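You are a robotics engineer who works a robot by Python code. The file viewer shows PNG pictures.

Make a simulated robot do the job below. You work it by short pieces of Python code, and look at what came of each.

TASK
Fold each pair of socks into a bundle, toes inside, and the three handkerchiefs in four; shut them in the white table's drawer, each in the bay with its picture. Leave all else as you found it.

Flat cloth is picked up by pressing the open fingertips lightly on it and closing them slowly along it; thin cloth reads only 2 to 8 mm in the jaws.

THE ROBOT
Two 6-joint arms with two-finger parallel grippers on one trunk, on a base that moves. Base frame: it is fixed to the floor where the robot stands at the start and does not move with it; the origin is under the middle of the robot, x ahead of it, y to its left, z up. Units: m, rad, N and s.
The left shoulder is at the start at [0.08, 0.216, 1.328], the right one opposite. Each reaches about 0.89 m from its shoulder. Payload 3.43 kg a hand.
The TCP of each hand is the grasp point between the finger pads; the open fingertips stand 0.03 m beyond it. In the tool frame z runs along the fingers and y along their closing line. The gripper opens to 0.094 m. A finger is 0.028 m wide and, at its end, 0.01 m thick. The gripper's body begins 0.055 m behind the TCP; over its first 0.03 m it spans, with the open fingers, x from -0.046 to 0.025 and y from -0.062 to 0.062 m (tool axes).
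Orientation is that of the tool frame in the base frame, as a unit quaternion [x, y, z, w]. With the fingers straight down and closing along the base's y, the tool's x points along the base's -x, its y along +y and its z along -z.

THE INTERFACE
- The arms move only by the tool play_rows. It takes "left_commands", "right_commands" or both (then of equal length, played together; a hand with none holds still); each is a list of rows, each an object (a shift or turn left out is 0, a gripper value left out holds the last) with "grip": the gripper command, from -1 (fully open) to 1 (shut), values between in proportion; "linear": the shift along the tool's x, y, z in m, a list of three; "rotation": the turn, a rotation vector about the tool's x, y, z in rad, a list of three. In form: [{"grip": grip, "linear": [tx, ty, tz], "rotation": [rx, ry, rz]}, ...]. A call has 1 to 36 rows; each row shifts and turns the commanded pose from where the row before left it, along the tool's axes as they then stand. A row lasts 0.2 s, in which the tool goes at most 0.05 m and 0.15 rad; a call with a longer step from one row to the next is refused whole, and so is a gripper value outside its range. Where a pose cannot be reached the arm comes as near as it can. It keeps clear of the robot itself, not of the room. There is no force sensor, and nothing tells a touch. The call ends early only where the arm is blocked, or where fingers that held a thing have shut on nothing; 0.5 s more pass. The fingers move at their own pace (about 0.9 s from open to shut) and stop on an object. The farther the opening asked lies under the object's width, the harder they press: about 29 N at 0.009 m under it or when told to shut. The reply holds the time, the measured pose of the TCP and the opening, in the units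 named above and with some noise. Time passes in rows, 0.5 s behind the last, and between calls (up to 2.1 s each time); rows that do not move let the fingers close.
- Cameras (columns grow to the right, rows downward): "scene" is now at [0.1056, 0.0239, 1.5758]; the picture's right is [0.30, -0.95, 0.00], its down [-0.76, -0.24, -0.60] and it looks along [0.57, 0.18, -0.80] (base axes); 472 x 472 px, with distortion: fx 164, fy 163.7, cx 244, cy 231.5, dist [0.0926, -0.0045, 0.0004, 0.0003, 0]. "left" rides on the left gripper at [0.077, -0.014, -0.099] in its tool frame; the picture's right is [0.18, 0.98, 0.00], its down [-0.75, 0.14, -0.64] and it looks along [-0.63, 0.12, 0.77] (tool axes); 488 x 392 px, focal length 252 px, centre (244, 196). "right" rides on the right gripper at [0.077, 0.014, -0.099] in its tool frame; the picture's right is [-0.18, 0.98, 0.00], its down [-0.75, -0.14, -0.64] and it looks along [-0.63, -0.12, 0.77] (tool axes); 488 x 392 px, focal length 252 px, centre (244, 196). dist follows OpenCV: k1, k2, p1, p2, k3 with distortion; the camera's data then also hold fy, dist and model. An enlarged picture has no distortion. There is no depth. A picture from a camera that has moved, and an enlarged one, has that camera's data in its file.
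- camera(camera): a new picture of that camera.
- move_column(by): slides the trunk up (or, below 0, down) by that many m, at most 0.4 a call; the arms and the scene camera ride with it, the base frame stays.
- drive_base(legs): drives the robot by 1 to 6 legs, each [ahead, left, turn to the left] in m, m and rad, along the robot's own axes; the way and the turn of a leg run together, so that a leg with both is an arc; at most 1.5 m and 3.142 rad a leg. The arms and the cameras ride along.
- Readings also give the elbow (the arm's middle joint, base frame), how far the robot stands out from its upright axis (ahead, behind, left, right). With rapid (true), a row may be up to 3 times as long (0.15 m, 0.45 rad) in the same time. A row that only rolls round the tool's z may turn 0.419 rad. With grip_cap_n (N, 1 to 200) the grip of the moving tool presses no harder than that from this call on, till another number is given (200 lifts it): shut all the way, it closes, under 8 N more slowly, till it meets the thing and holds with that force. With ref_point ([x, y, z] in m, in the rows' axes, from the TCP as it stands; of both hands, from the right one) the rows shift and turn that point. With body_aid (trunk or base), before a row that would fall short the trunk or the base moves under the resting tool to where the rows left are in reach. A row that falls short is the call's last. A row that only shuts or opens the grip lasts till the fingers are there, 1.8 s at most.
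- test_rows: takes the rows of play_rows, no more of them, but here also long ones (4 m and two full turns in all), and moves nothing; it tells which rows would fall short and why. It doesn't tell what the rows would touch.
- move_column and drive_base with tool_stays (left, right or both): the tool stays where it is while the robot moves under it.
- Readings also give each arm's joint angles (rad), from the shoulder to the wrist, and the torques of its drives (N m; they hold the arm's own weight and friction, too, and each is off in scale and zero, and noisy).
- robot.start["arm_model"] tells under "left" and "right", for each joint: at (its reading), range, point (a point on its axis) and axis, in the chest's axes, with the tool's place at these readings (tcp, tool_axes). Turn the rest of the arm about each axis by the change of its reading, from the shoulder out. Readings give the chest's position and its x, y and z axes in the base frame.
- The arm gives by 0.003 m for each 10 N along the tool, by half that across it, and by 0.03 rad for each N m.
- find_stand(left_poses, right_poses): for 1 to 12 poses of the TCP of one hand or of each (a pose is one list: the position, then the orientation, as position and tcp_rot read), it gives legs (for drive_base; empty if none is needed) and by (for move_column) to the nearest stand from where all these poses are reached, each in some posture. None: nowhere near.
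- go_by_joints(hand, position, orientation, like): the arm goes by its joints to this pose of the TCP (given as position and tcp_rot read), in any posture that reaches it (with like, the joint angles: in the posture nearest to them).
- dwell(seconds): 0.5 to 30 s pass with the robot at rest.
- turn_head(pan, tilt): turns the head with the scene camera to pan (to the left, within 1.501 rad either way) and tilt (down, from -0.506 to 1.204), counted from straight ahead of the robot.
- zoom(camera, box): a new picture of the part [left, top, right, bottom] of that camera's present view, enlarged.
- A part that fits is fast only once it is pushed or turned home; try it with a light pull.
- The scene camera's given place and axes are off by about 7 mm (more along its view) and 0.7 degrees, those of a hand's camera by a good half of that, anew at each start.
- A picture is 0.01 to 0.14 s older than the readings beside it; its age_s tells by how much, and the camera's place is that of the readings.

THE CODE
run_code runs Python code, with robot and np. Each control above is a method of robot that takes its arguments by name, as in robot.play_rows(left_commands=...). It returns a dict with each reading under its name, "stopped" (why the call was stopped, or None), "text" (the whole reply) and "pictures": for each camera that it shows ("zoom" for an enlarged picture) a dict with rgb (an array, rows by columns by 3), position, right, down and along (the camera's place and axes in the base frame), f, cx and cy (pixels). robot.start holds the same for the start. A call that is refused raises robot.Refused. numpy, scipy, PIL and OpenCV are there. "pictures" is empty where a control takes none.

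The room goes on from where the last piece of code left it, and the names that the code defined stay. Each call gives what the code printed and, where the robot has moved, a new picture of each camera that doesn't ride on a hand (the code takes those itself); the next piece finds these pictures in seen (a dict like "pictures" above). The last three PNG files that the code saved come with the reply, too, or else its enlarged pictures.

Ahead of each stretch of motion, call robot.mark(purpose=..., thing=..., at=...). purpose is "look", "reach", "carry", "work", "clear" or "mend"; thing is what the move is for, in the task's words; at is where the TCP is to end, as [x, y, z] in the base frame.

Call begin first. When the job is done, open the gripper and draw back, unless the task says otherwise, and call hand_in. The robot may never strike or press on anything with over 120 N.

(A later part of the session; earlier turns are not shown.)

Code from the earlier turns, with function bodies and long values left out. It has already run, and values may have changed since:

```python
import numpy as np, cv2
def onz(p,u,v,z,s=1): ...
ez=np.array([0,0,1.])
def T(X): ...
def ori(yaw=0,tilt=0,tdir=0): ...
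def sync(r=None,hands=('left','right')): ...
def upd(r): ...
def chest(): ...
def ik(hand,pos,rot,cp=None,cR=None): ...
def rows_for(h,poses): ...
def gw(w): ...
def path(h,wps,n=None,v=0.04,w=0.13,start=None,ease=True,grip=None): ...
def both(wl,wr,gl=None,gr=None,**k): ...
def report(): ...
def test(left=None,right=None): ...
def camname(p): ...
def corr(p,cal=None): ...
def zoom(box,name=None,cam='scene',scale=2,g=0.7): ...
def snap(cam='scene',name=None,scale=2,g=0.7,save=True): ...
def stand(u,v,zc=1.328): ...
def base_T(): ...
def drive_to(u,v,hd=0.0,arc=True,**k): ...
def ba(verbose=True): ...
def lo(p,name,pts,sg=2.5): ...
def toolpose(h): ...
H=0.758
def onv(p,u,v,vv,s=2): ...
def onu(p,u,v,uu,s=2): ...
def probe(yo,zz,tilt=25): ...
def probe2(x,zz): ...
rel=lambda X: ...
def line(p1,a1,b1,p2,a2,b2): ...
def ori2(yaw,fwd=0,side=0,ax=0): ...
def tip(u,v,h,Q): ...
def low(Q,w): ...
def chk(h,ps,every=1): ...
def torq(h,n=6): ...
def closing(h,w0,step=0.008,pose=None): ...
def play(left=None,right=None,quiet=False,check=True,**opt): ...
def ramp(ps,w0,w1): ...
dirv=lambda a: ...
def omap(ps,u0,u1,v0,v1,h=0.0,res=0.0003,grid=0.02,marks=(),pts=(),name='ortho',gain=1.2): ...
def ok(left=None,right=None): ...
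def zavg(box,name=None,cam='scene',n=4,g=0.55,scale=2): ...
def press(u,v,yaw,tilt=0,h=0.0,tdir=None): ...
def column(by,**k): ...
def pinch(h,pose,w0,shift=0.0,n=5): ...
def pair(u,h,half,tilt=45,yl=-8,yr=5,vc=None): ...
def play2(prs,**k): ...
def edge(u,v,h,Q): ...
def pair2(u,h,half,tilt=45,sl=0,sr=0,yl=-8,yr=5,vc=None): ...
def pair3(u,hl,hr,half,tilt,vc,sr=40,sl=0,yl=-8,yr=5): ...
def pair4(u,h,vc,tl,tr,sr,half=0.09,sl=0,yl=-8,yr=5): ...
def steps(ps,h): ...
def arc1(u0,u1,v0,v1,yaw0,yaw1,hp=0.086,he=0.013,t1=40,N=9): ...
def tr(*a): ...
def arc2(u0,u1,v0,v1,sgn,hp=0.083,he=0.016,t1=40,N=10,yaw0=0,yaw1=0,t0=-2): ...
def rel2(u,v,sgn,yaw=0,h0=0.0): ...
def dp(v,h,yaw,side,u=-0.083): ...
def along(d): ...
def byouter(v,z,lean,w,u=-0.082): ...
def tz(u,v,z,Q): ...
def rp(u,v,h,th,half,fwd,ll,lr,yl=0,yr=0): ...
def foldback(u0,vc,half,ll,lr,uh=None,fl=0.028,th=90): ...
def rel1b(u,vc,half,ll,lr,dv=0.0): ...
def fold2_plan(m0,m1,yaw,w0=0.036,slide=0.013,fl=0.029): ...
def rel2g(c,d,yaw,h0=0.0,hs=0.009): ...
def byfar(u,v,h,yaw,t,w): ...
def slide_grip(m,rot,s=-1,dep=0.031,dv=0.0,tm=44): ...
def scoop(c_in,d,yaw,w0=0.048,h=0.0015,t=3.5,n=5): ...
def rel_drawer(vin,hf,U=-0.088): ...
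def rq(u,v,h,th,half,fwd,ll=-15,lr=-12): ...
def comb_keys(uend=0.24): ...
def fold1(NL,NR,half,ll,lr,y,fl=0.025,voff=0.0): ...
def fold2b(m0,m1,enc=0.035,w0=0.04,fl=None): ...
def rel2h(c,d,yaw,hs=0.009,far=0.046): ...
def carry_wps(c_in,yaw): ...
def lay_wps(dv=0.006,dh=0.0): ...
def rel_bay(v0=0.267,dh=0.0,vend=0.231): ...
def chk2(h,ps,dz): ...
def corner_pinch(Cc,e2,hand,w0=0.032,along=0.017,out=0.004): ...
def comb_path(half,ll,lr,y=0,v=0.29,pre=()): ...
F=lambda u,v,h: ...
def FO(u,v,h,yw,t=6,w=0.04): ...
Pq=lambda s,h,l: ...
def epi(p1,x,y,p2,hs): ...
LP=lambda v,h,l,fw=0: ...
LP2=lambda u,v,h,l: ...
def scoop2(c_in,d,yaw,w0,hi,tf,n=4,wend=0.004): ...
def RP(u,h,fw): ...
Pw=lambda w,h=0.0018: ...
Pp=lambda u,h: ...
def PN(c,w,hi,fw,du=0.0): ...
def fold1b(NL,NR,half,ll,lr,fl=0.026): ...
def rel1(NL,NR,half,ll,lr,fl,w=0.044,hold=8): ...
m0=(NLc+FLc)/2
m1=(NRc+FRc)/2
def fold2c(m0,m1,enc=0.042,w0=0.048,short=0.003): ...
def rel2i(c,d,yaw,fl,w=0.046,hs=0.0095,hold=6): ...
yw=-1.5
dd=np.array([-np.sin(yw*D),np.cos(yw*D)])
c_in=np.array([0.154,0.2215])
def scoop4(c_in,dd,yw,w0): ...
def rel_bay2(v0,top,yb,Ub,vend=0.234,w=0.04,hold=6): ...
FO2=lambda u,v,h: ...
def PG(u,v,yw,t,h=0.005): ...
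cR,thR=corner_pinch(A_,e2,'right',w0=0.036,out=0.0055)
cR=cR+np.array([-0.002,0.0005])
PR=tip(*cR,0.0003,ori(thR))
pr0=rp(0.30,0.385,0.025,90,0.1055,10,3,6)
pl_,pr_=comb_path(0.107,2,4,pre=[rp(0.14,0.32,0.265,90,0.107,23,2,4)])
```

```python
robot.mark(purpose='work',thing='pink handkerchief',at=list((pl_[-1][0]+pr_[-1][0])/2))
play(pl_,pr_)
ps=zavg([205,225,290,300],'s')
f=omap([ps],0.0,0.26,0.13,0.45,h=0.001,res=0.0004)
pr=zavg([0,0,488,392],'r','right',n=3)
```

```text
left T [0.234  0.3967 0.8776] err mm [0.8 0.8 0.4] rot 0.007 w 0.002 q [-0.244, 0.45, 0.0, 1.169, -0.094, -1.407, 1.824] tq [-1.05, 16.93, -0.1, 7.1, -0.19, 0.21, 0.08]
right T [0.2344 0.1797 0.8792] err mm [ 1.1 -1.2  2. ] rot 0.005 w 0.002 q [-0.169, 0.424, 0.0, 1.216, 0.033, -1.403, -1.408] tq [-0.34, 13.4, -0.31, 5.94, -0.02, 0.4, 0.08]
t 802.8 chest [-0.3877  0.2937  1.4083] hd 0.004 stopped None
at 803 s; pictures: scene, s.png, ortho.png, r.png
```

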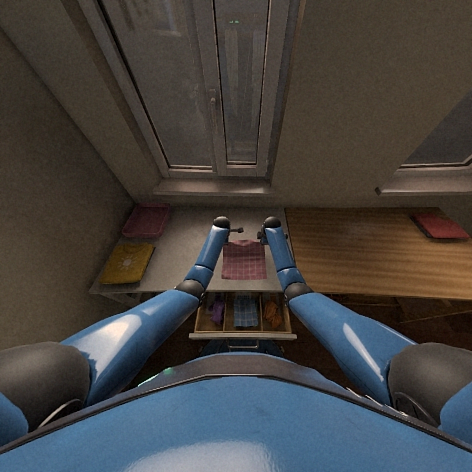

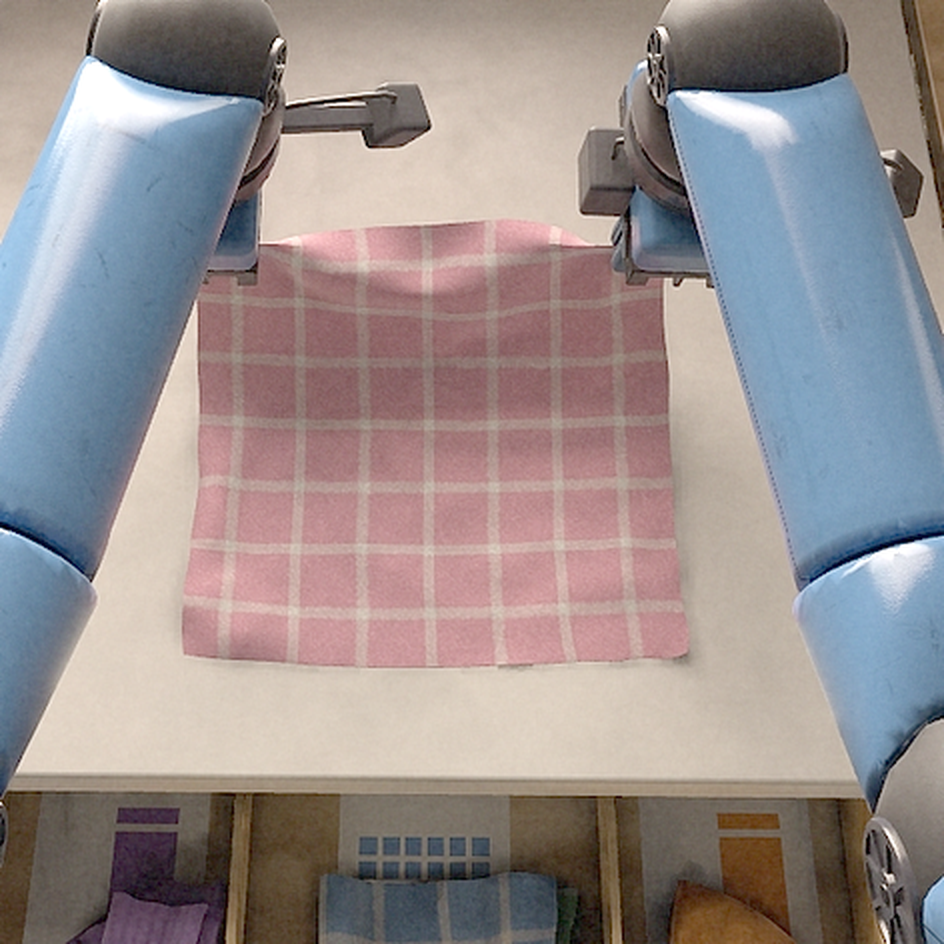

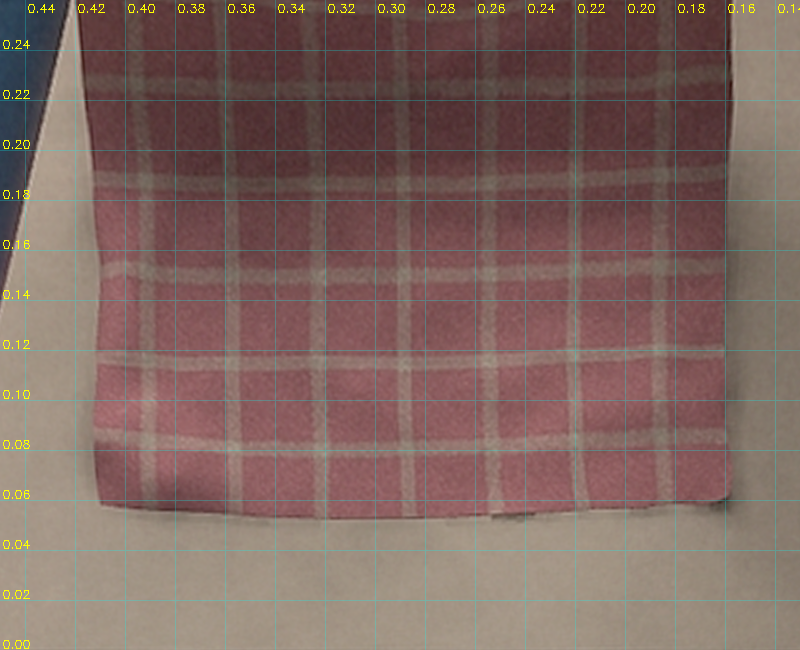

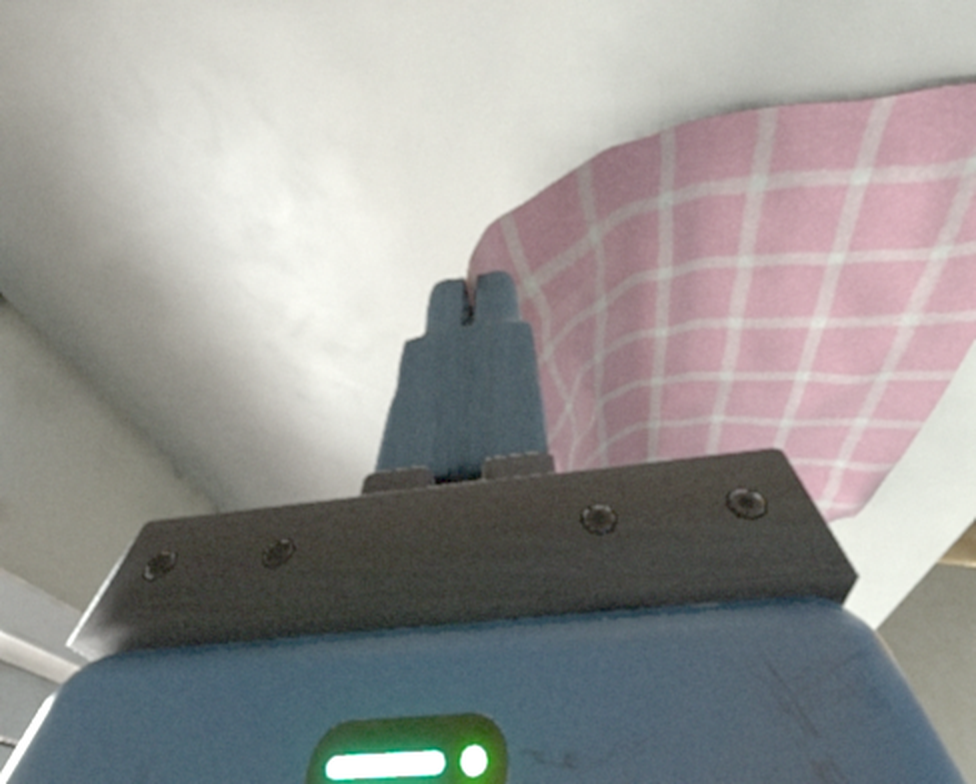

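```python
NL=np.array([0.056,0.4105]); NR=np.array([0.058,0.159]); half=0.107; fl=0.029
arc,ra,rb=fold1b(NL,NR,half,2,4,fl=fl)
ra,rb=rel1(NL,NR,half,2,4,fl)
pl_,pr_=both([p[0] for p in arc],[p[1] for p in arc],v=0.024)
print(len(pl_),ok(pl_,pr_))
robot.mark(purpose='work',thing='pink handkerchief',at=list((pl_[-1][0]+pr_[-1][0])/2))
play(pl_,pr_)
ps=zavg([205,225,290,300],'s')
pl=zavg([0,0,488,392],'l','left',n=3)
pr=zavg([0,0,488,392],'r','right',n=3)
```

```text
10 (True, 'every row is in reach')
left T [0.0667 0.3916 0.7946] err mm [ 0.8  0.5 -0.4] rot 0.006 w 0.002 q [-0.482, -0.19, 0.0, 1.58, -0.466, -0.819, 2.288] tq [-0.42, 5.04, -0.08, 7.17, -0.35, 0.45, 0.02]
right T [0.0696 0.1747 0.7964] err mm [ 2.  -1.7  1.4] rot 0.002 w 0.002 q [-0.332, -0.232, 0.0, 1.621, -0.244, -0.721, -1.131] tq [0.47, 3.81, -0.28, 6.16, -0.16, 0.79, 0.01]
t 805.3 chest [-0.3868  0.2937  1.4082] hd 0.004 stopped None
at 805 s; pictures: scene, s.png, l.png, r.png
```

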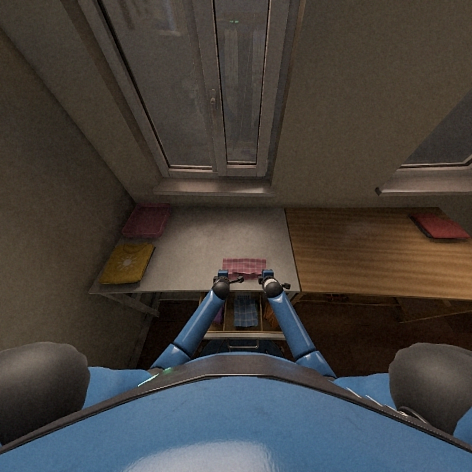

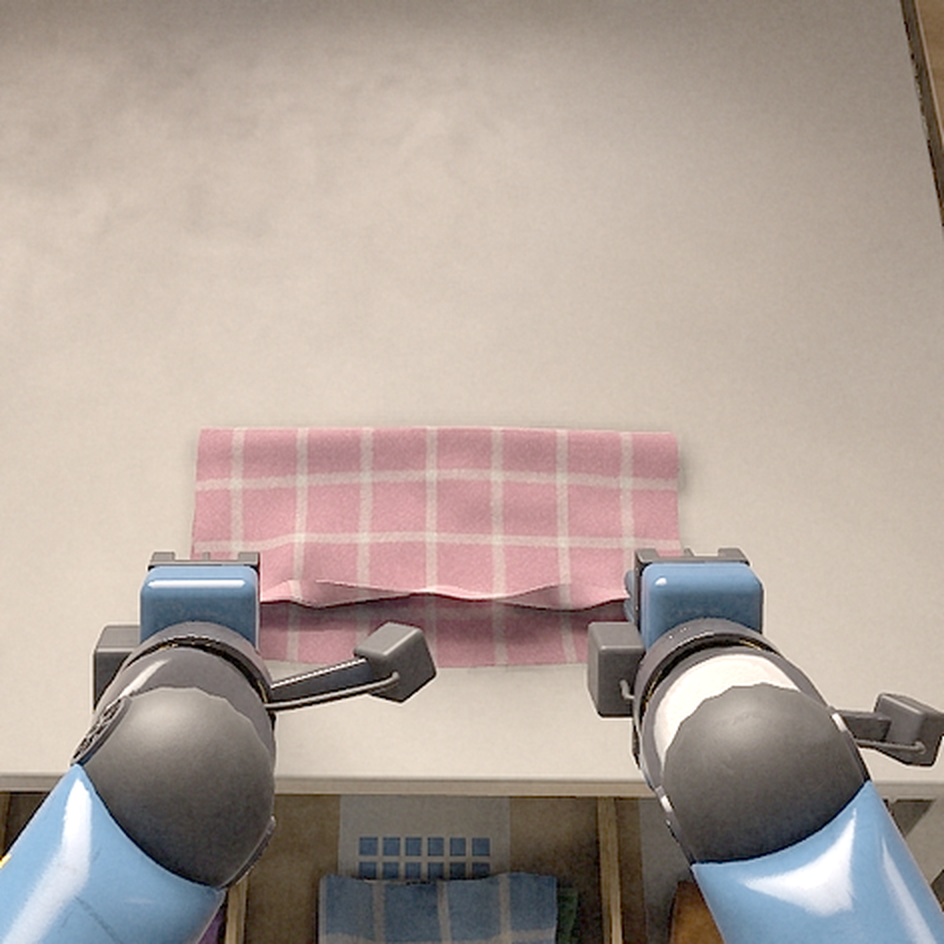

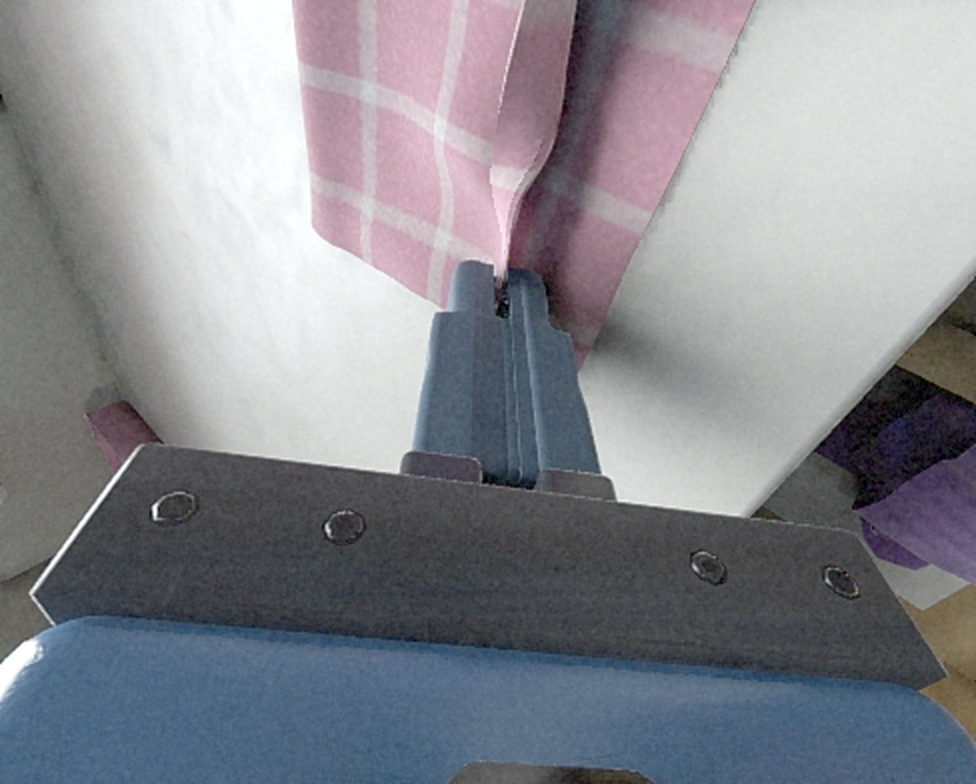

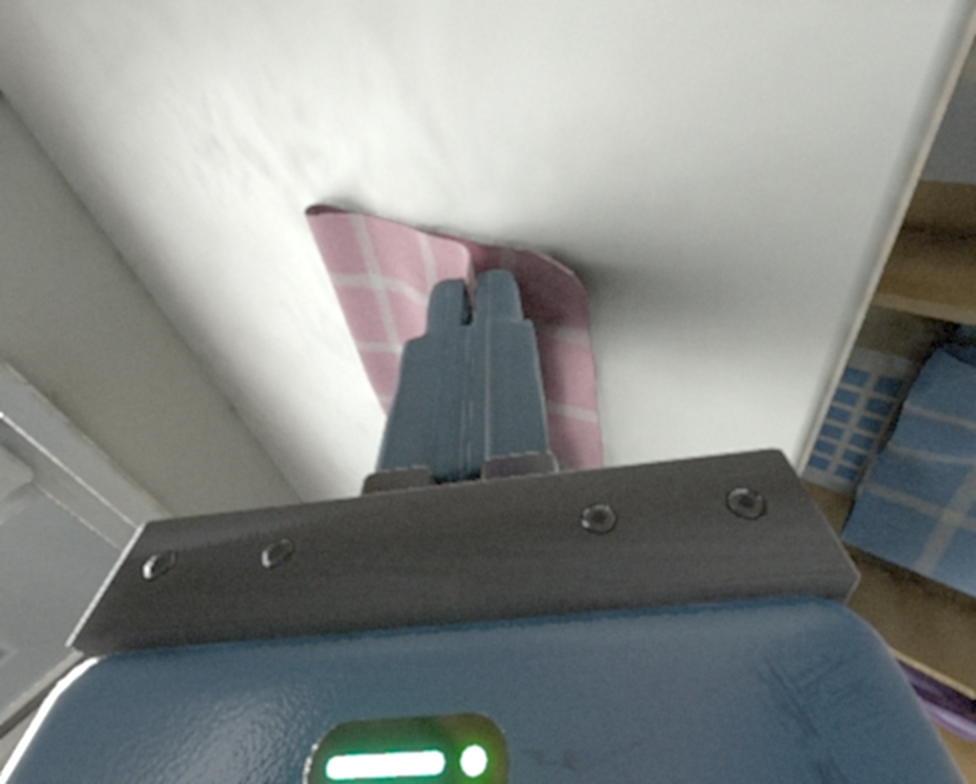

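```python
for h in (0.003,0.008):
    print(h,[T(onz(ps,x,y,H+h,2))[:2].round(4) for x,y in [(237,545),(432,538),(628,545),(237,483),(432,476),(628,484),(432,427),(432,667),(200,430),(677,434)]])
print(tr((ps,237,545),(pl,441,241)),tr((ps,300,541),(pl,440,125)),tr((ps,237,483),(pl,368,212)))
print(ok(ra,rb))
```

```text
0.003 [array([0.1156, 0.387 ]), array([0.1204, 0.2866]), array([0.1176, 0.1853]), array([0.1503, 0.3895]), array([0.1554, 0.2868]), array([0.1519, 0.1834]), array([0.1842, 0.287 ]), array([0.0523, 0.2861]), array([0.181 , 0.4115]), array([0.1814, 0.1554])]
0.008 [array([0.1134, 0.3865]), array([0.1182, 0.2866]), array([0.1154, 0.1859]), array([0.1479, 0.3889]), array([0.153 , 0.2868]), array([0.1495, 0.184 ]), array([0.1816, 0.287 ]), array([0.0504, 0.2861]), array([0.1785, 0.4108]), array([0.1789, 0.1562])]
(array([0.115, 0.387, 0.763]), 0.0002) (array([0.115, 0.353, 0.77 ]), 0.0008) (array([0.148, 0.39 , 0.765]), 0.0009)
(True, 'every row is in reach')
at 805 s; pictures: scene
```

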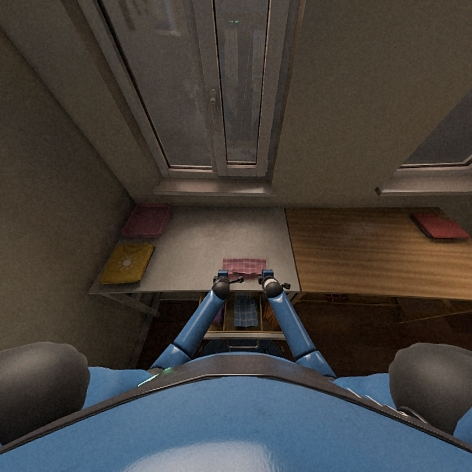

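```python
sh=np.array([-0.005,0])
arc2,_,_=fold1b(NL+sh,NR+sh,half,2,4,fl=fl)
ra,rb=rel1(NL+sh,NR+sh,half,2,4,fl)
ra=[[*arc2[-1][0],None],[*arc2[-1][0],None]]+ra; rb=[[*arc2[-1][1],None],[*arc2[-1][1],None]]+rb
print(steps(ra,'left'),steps(rb,'right'))
robot.mark(purpose='work',thing='pink handkerchief',at=list((ra[-1][0]+rb[-1][0])/2))
play(ra,rb)
ps=zavg([205,225,290,300],'s')
pl=zavg([0,0,488,392],'l','left',n=3)
pr=zavg([0,0,488,392],'r','right',n=3)
```

```text
(np.float64(0.01700000000000005), 0.13972432100239446) (np.float64(0.01700000000000005), 0.14001785214403392)
left T [0.037  0.3921 0.8036] err mm [-0.1  0.4 -0.4] rot 0.006 w 0.044 q [-0.335, 0.026, 0.0, 1.541, -0.002, -1.562, 1.909] tq [-0.92, 9.66, -0.05, 6.54, -0.04, -0.06, 0.05]
right T [0.0403 0.176  0.8054] err mm [ 1.5 -1.7  1.4] rot 0.003 w 0.0444 q [-0.271, 0.014, 0.0, 1.559, 0.0, -1.574, -1.307] tq [0.05, 7.33, 0.07, 5.36, -0.05, 0.22, 0.03]
t 809.6 chest [-0.3873  0.2938  1.4081] hd 0.004 stopped None
at 810 s; pictures: scene, s.png, l.png, r.png
```

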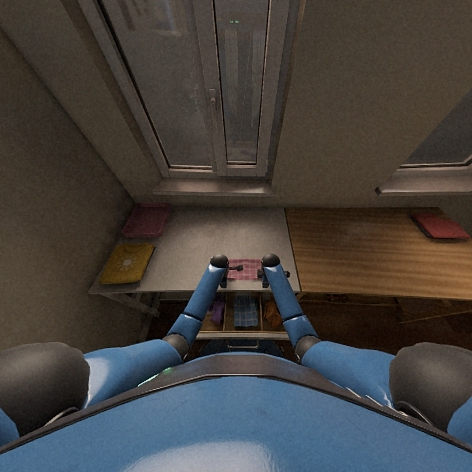

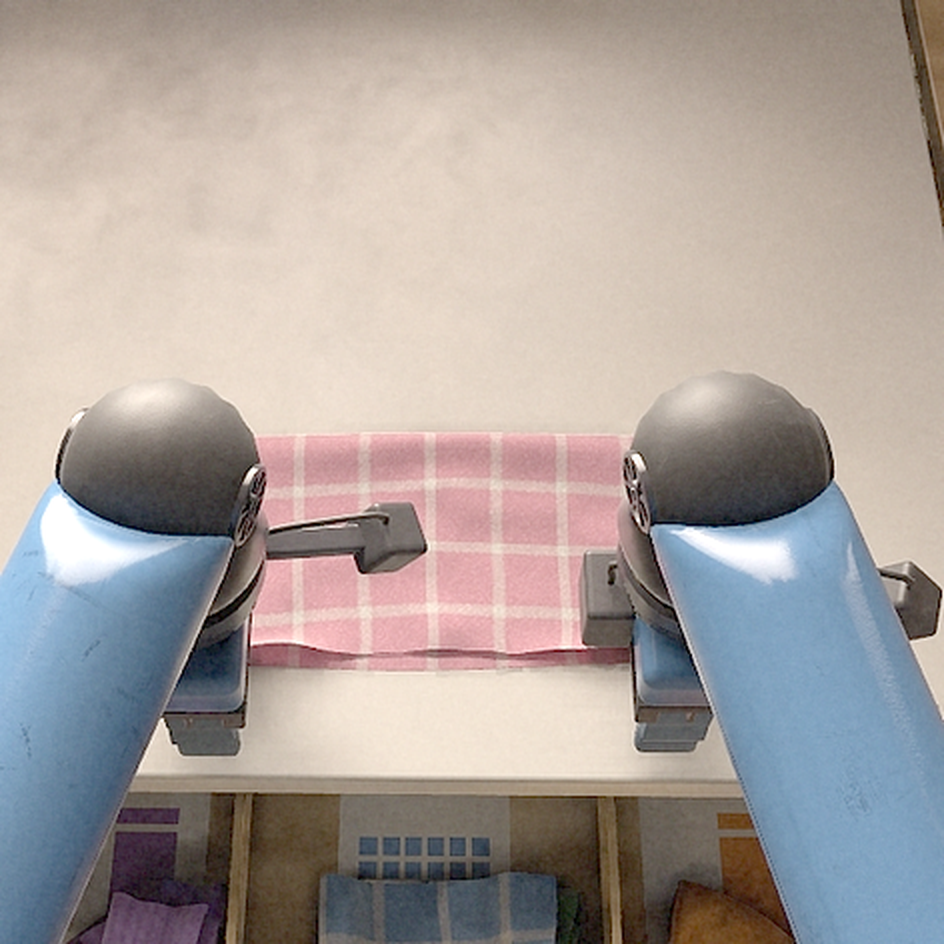

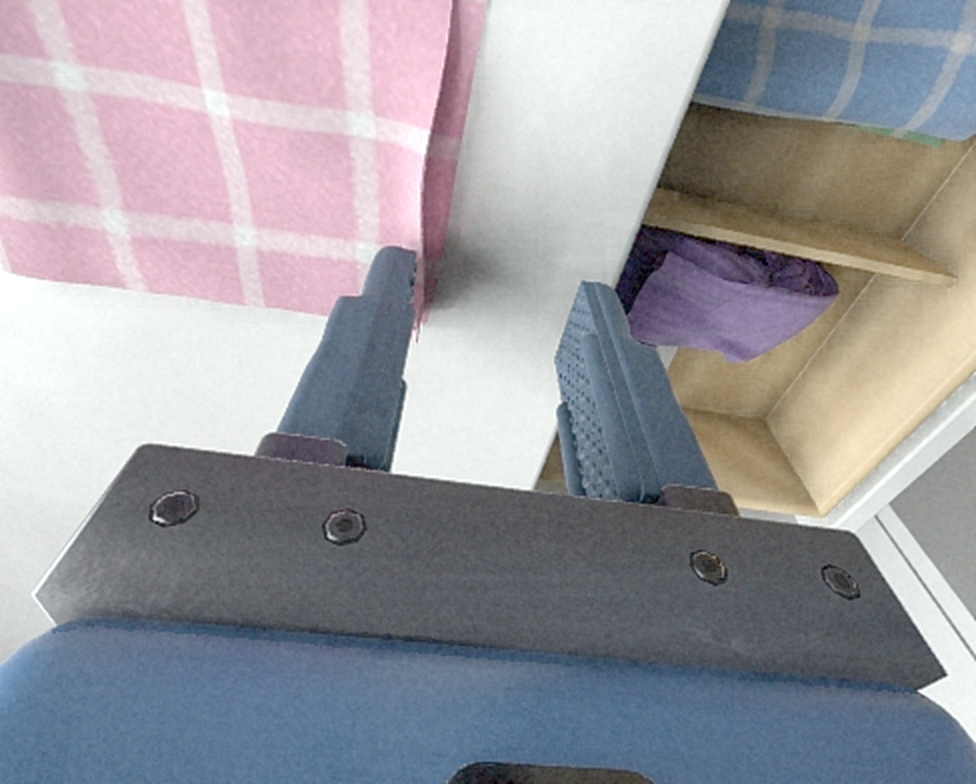

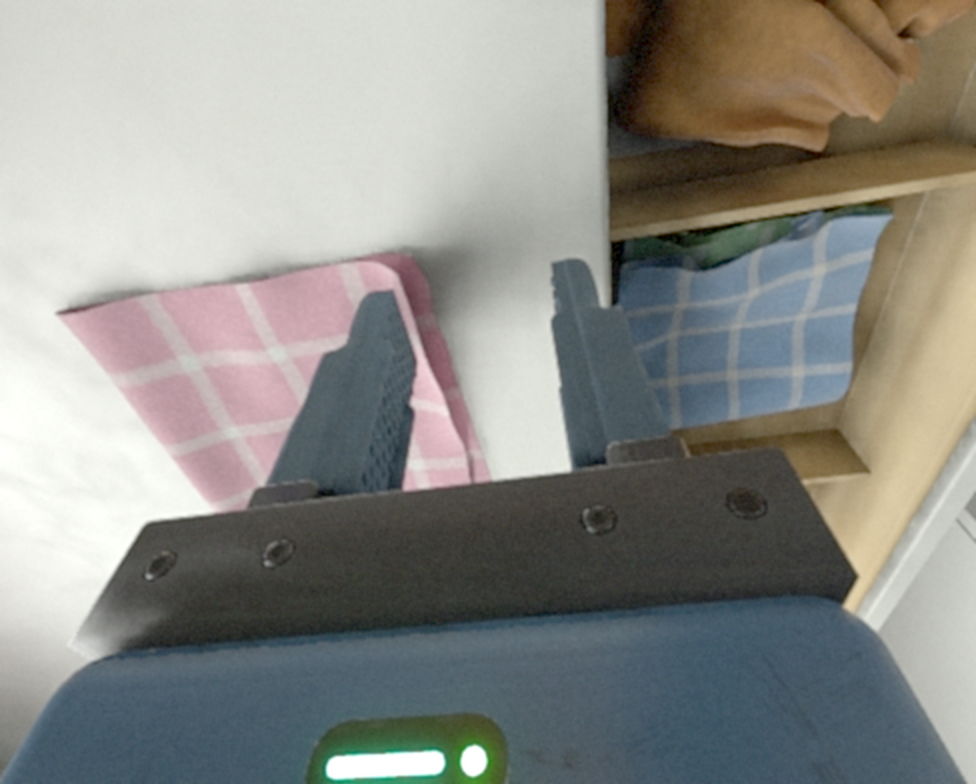

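```python
print(m0,m1,c_in,dd,yw)
wl=[tip(0.04,0.41,0.05,ori(86,2,0)),tip(0.06,0.58,0.10,ori(50,14,0))]
wr=[tip(0.045,0.18,0.05,ori(84,2,0)),tip(0.105,0.30,0.06,ori(0,2,-90))]
pl_,pr_=both(wl,wr,gr=gw(0.048))
print(len(pl_),ok(pl_,pr_)); chk('left',pl_,4); chk('right',pr_,4)
```

```text
[0.162  0.4288] [0.1509 0.1738] [0.154  0.2215] [0.0262 0.9997] -1.5
14 (True, 'every row is in reach')
0 [0.038 0.396 0.813] [-0.32  0.02  1.58 -0.   -1.59  1.88] 0.532 el [-0.27  0.5   1.05]
4 [0.041 0.438 0.856] [-0.22 -0.04  1.78 -0.03 -1.66  1.58] 0.487 el [-0.29  0.5   1.04]
8 [0.046 0.496 0.878] [-0.06 -0.09  1.89 -0.02 -1.64  1.18] 0.46 el [-0.3   0.51  1.04]
12 [0.052 0.57  0.887] [ 0.18 -0.1   1.92  0.04 -1.59  0.72] 0.452 el [-0.31  0.51  1.04]
13 [0.053 0.58  0.887] [ 0.22 -0.1   1.91  0.05 -1.58  0.66] 0.454 el [-0.31  0.51  1.04]
0 [0.041 0.179 0.826] [-0.28  0.01  1.63  0.   -1.62  1.24] 0.52 el [-0.27  0.09  1.05]
4 [0.062 0.199 0.844] [-0.32  0.07  1.61  0.02 -1.66  0.71] 0.525 el [-0.25  0.1   1.05]
8 [0.083 0.236 0.847] [-0.4   0.17  1.5   0.03 -1.66  0.15] 0.549 el [-0.22  0.12  1.06]
12 [0.103 0.293 0.848] [-0.49  0.31  1.31  0.03 -1.63 -0.43] 0.585 el [-0.18  0.15  1.07]
13 [0.105 0.301 0.848] [-0.5   0.33  1.28  0.03 -1.63 -0.51] 0.59 el [-0.17  0.15  1.08]
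at 810 s; pictures: scene
```

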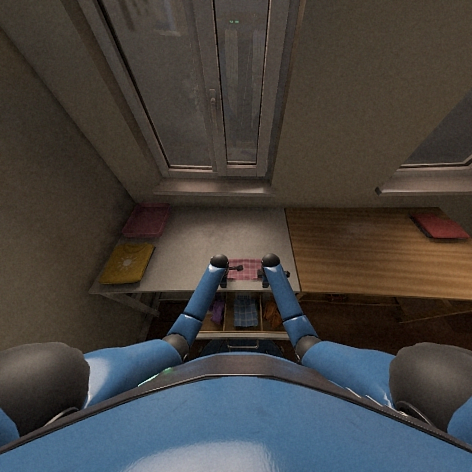

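```python
plA,prA=pl,pr
robot.mark(purpose='reach',thing='pink handkerchief',at=list(wr[-1][0]))
play(pl_,pr_)
column(-0.082,tool_stays='both')
ps=zavg([205,222,290,297],'s')
pr=zavg([0,0,488,392],'r','right',n=3)
f=omap([ps],0.02,0.22,0.13,0.45,h=0.002,res=0.0004)
```

```text
left T [0.0534 0.5802 0.888 ] err mm [0.6 0.2 0.9] rot 0.007 w 0.044 q [0.216, -0.096, 0.0, 1.916, 0.049, -1.581, 0.667] tq [-1.2, 6.68, -0.1, 6.76, -0.07, 0.24, 0.1]
right T [0.1074 0.3002 0.8495] err mm [ 2.4 -0.9  1.5] rot 0.006 w 0.0484 q [-0.503, 0.333, 0.0, 1.279, -0.035, -1.628, 0.504] tq [0.42, 11.87, -0.12, 5.04, -0.09, -0.01, 0.0]
t 812.8 chest [-0.3871  0.2937  1.4082] hd 0.004 stopped None
left T [0.0533 0.5802 0.8876] err mm [0.5 0.2 0.5] rot 0.010 w 0.044 q [0.215, -0.037, 0.0, 2.119, 0.049, -1.84, 0.681] tq [-0.8, 7.09, -0.06, 6.11, 0.0, 0.31, 0.05]
right T [0.1065 0.2999 0.8493] err mm [ 1.5 -1.2  1.3] rot 0.005 w 0.0484 q [-0.503, 0.344, 0.0, 1.52, -0.037, -1.88, 0.494] tq [-0.21, 12.56, -0.21, 5.39, -0.08, 0.13, 0.07]
t 814.7 chest [-0.3869  0.2938  1.3271] hd 0.004 stopped None
at 815 s; pictures: scene, s.png, r.png, ortho.png
```

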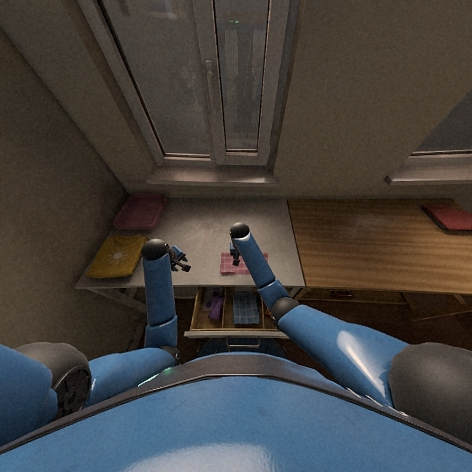

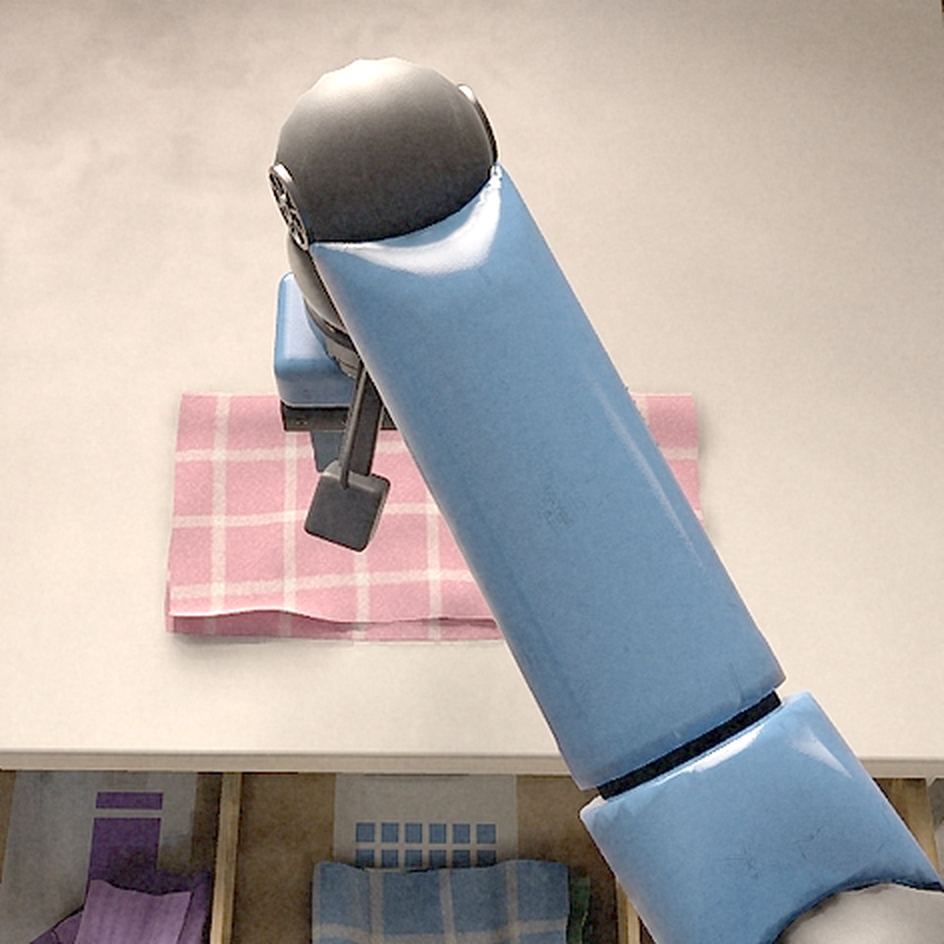

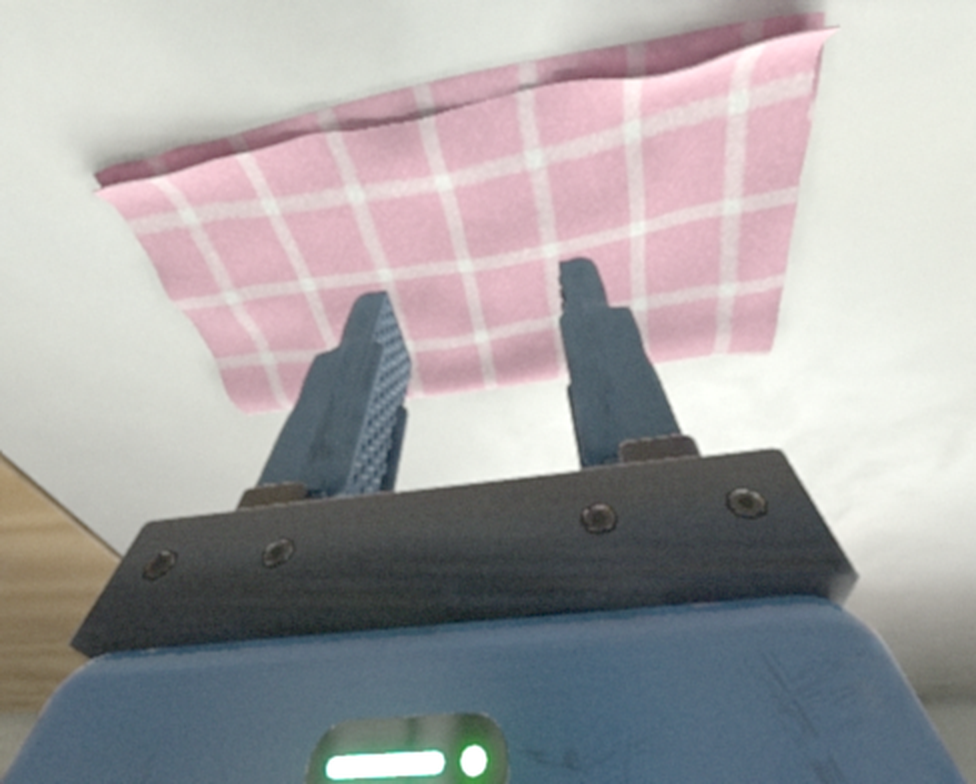

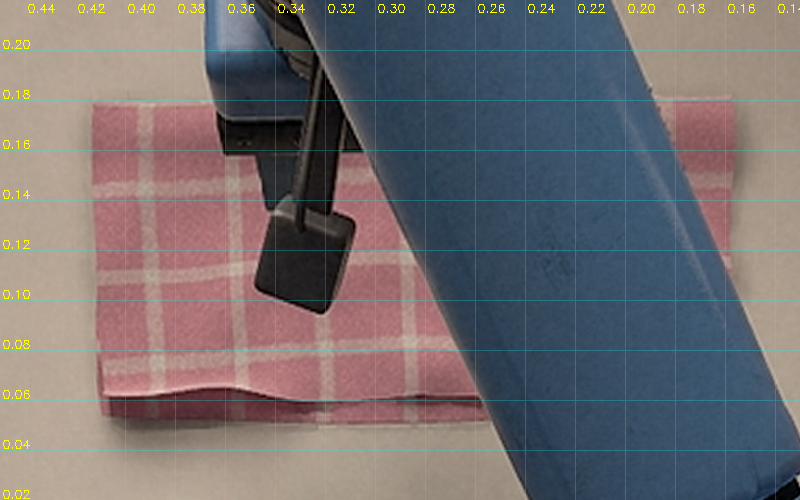

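```python
f=omap([pr],0.02,0.22,0.13,0.45,h=0.002,res=0.0004)
print([T(onz(pr,x,y,H+0.002,2))[:2].round(4) for x,y in [(824,13),(797,195),(771,350),(96,175),(172,305),(243,412)]])
print([T(onz(ps,x,y,H+0.002,2))[:2].round(4) for x,y in [(168,631),(173,520),(184,394),(695,394),(702,520)]])
print(tr((pr,738,101),(ps,220,592)),tr((pr,731,206),(ps,219,520)),tr((pr,726,290),(ps,220,455)),tr((pr,838,28),(ps,169,616)),tr((pr,824,13),(ps,168,631)))
```

```text
[array([0.0547, 0.4081]), array([0.1086, 0.4113]), array([0.1784, 0.4142]), array([0.0591, 0.1597]), array([0.114 , 0.1558]), array([0.1785, 0.1556])]
[array([0.0542, 0.4083]), array([0.1097, 0.4111]), array([0.1782, 0.4118]), array([0.1811, 0.1557]), array([0.1124, 0.1578])]
(array([0.073, 0.386, 0.761]), 0.0004) (array([0.11 , 0.389, 0.759]), 0.0005) (array([0.145, 0.391, 0.759]), 0.0001) (array([0.057, 0.407, 0.771]), 0.0003) (array([0.055, 0.409, 0.759]), 0.0001)
at 815 s; pictures: ortho.png
```

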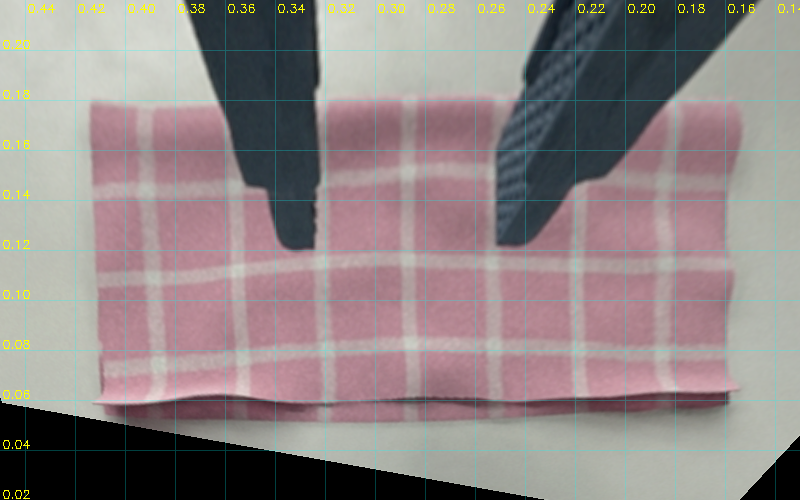

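```python
m0=np.array([0.116,0.4115]); m1=np.array([0.119,0.1575])
app,rows,A,c0,c1,d,yaw=fold2c(m0,m1)
a=path('right',[tip(0.112,0.36,0.045,ori(yaw,2,-90))]+app,v=0.03)
print(ok(None,a+rows), ok(None,a[-1:]+rows[-1:]+path('right',A,v=0.022,start=rows[-1][:2])))
robot.mark(purpose='reach',thing='pink handkerchief',at=list(rows[-1][0]))
play(right=a+rows)
pr=zavg([0,0,488,392],'r','right',n=3)
pl=zavg([0,0,488,392],'l','left',n=3)
```

```text
(True, 'every row is in reach') (True, 'every row is in reach')
left T [0.053  0.5801 0.8872] err mm [0.3 0.1 0.1] rot 0.009 w 0.044 q [0.215, -0.037, 0.0, 2.117, 0.049, -1.84, 0.681] tq [-0.82, 7.75, -0.1, 6.4, 0.0, 0.24, 0.06]
right T [0.1188 0.3725 0.7912] err mm [ 2.3 -1.5  1.7] rot 0.004 w 0.0032 q [-0.628, 0.506, 0.0, 1.079, -0.068, -1.632, 0.618] tq [-0.32, 14.44, 0.11, 4.77, -0.16, 0.09, 0.1]
t 818.8 chest [-0.387   0.2938  1.327 ] hd 0.004 stopped None
at 819 s; pictures: scene, r.png, l.png
```

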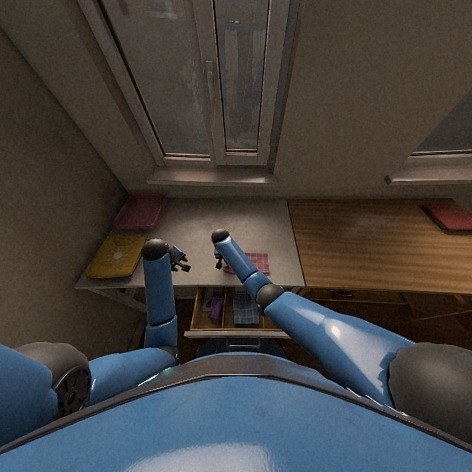

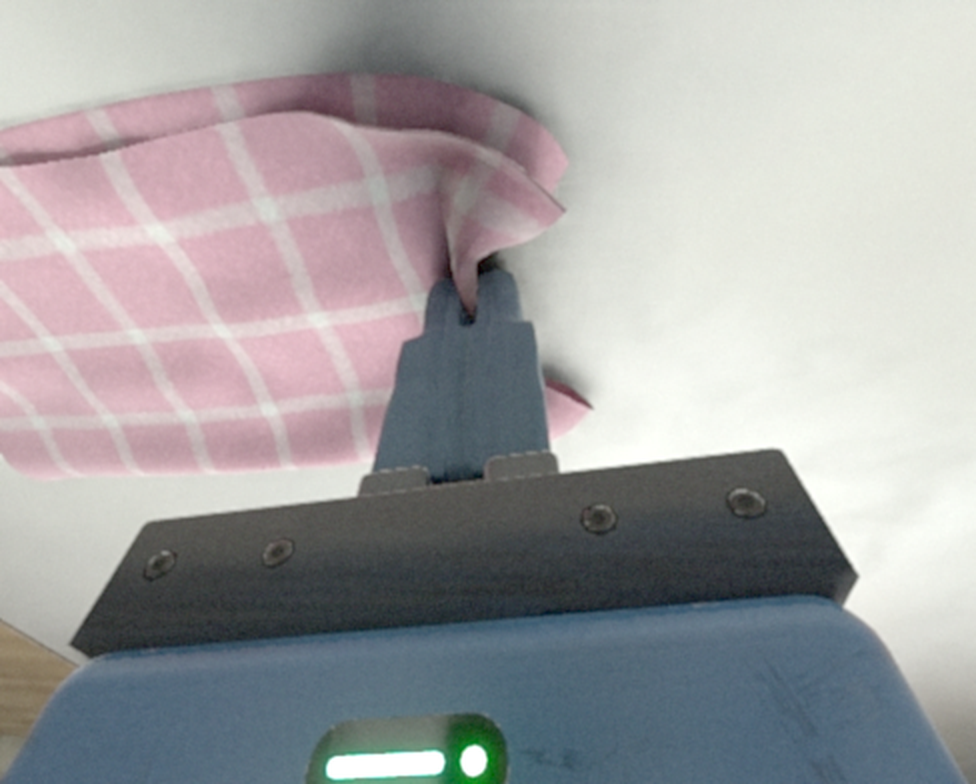

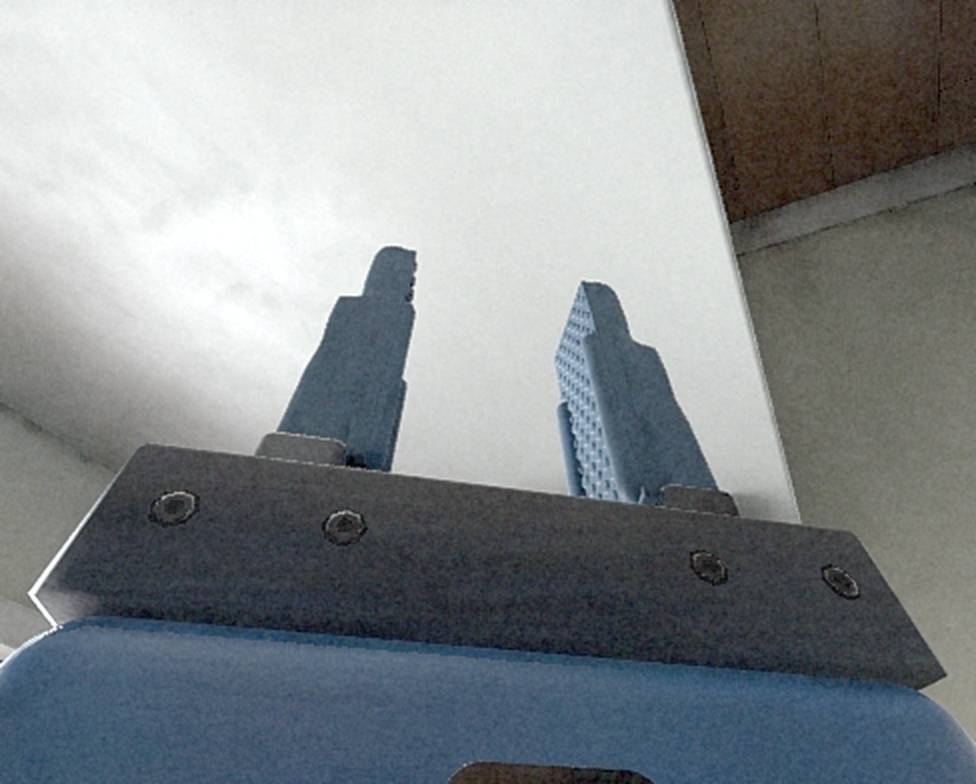

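```python
a=path('right',A,v=0.022)
robot.mark(purpose='work',thing='pink handkerchief',at=list(a[-1][0]))
play(right=a)
pr=zavg([0,0,488,392],'r','right',n=3)
ps=zavg([222,230,280,290],'s')
f=omap([ps],0.02,0.22,0.13,0.33,h=0.003,res=0.0003)
```

```text
left T [0.0531 0.5801 0.8871] err mm [ 0.4  0.1 -0. ] rot 0.009 w 0.044 q [0.215, -0.037, 0.0, 2.117, 0.049, -1.84, 0.681] tq [-0.83, 7.7, -0.05, 6.25, 0.0, 0.24, 0.06]
right T [0.1204 0.1786 0.7986] err mm [ 1.7 -1.6  1.6] rot 0.007 w 0.0032 q [0.077, 0.202, 0.0, 1.412, 0.695, -1.653, -0.035] tq [-0.74, 10.4, -0.18, 4.71, 0.75, 0.21, 0.07]
t 821.9 chest [-0.3868  0.2937  1.3271] hd 0.004 stopped None
at 822 s; pictures: scene, r.png, s.png, ortho.png
```

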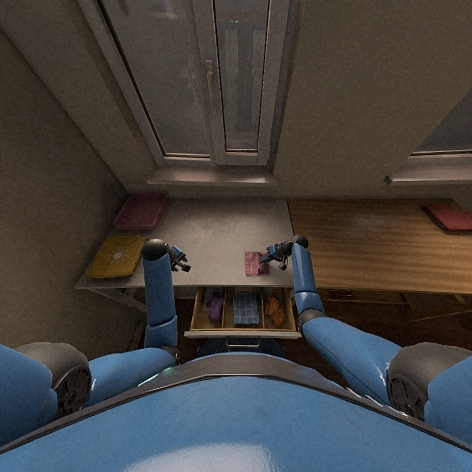

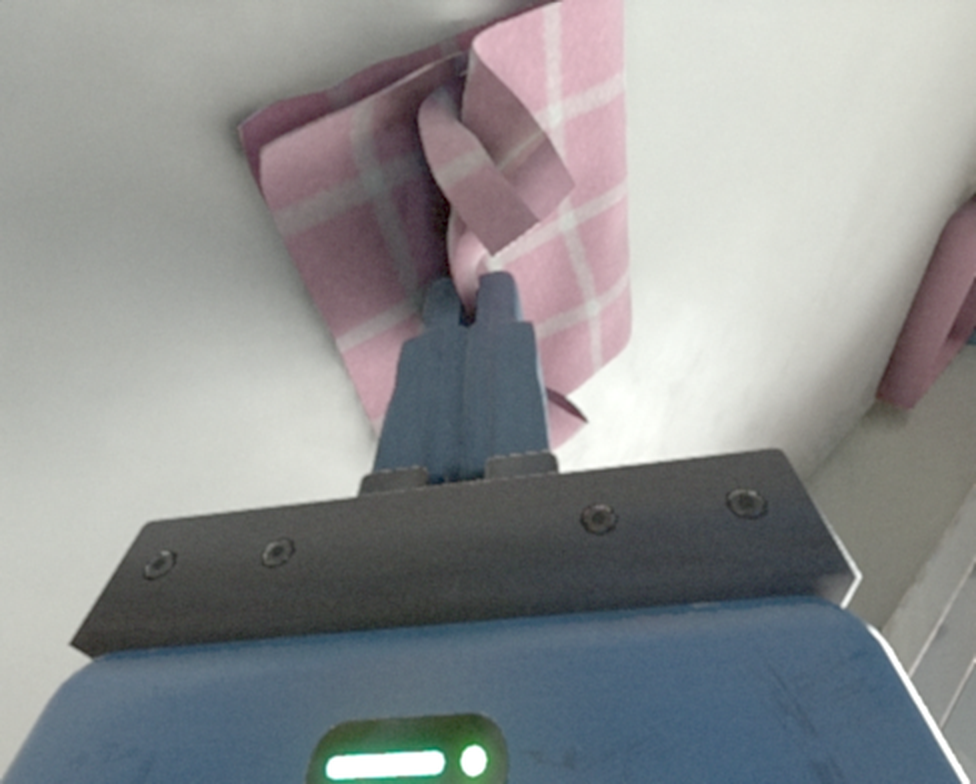

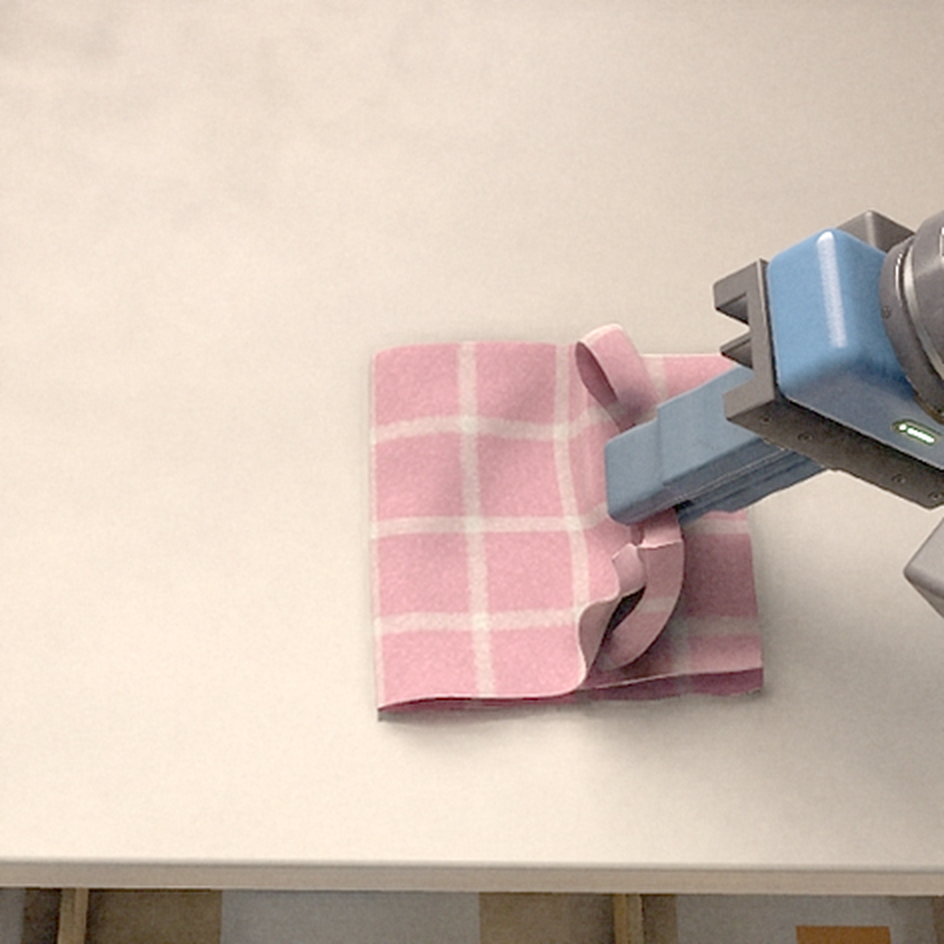

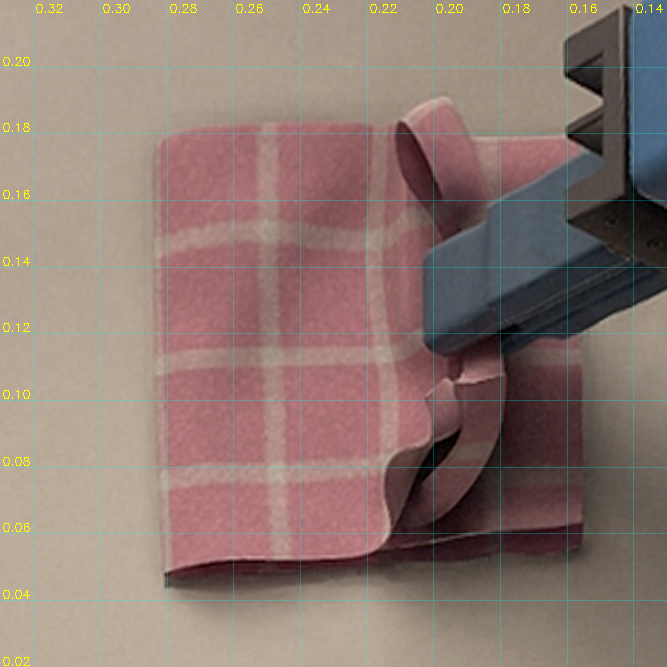

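```python
a=rel2i(c1,d,yaw,0.039)
robot.mark(purpose='work',thing='pink handkerchief',at=list(a[-1][0]))
play(right=a)
pr=zavg([0,0,488,392],'r','right',n=3)
ps=zavg([222,230,280,290],'s')
f=omap([ps],0.02,0.22,0.13,0.33,h=0.003,res=0.0003)
```

```text
left T [0.0531 0.5801 0.8871] err mm [ 0.4  0.1 -0. ] rot 0.009 w 0.044 q [0.215, -0.037, 0.0, 2.117, 0.049, -1.84, 0.681] tq [-0.9, 7.63, -0.09, 6.43, 0.0, 0.26, 0.06]
right T [0.1204 0.1481 0.8295] err mm [ 1.3 -1.4  1.5] rot 0.006 w 0.0536 q [-0.157, 0.222, 0.0, 1.632, 0.002, -1.848, 0.148] tq [0.01, 10.77, -0.07, 5.32, -0.03, 0.04, 0.03]
t 825.7 chest [-0.3868  0.2937  1.327 ] hd 0.004 stopped None
at 826 s; pictures: scene, r.png, s.png, ortho.png
```

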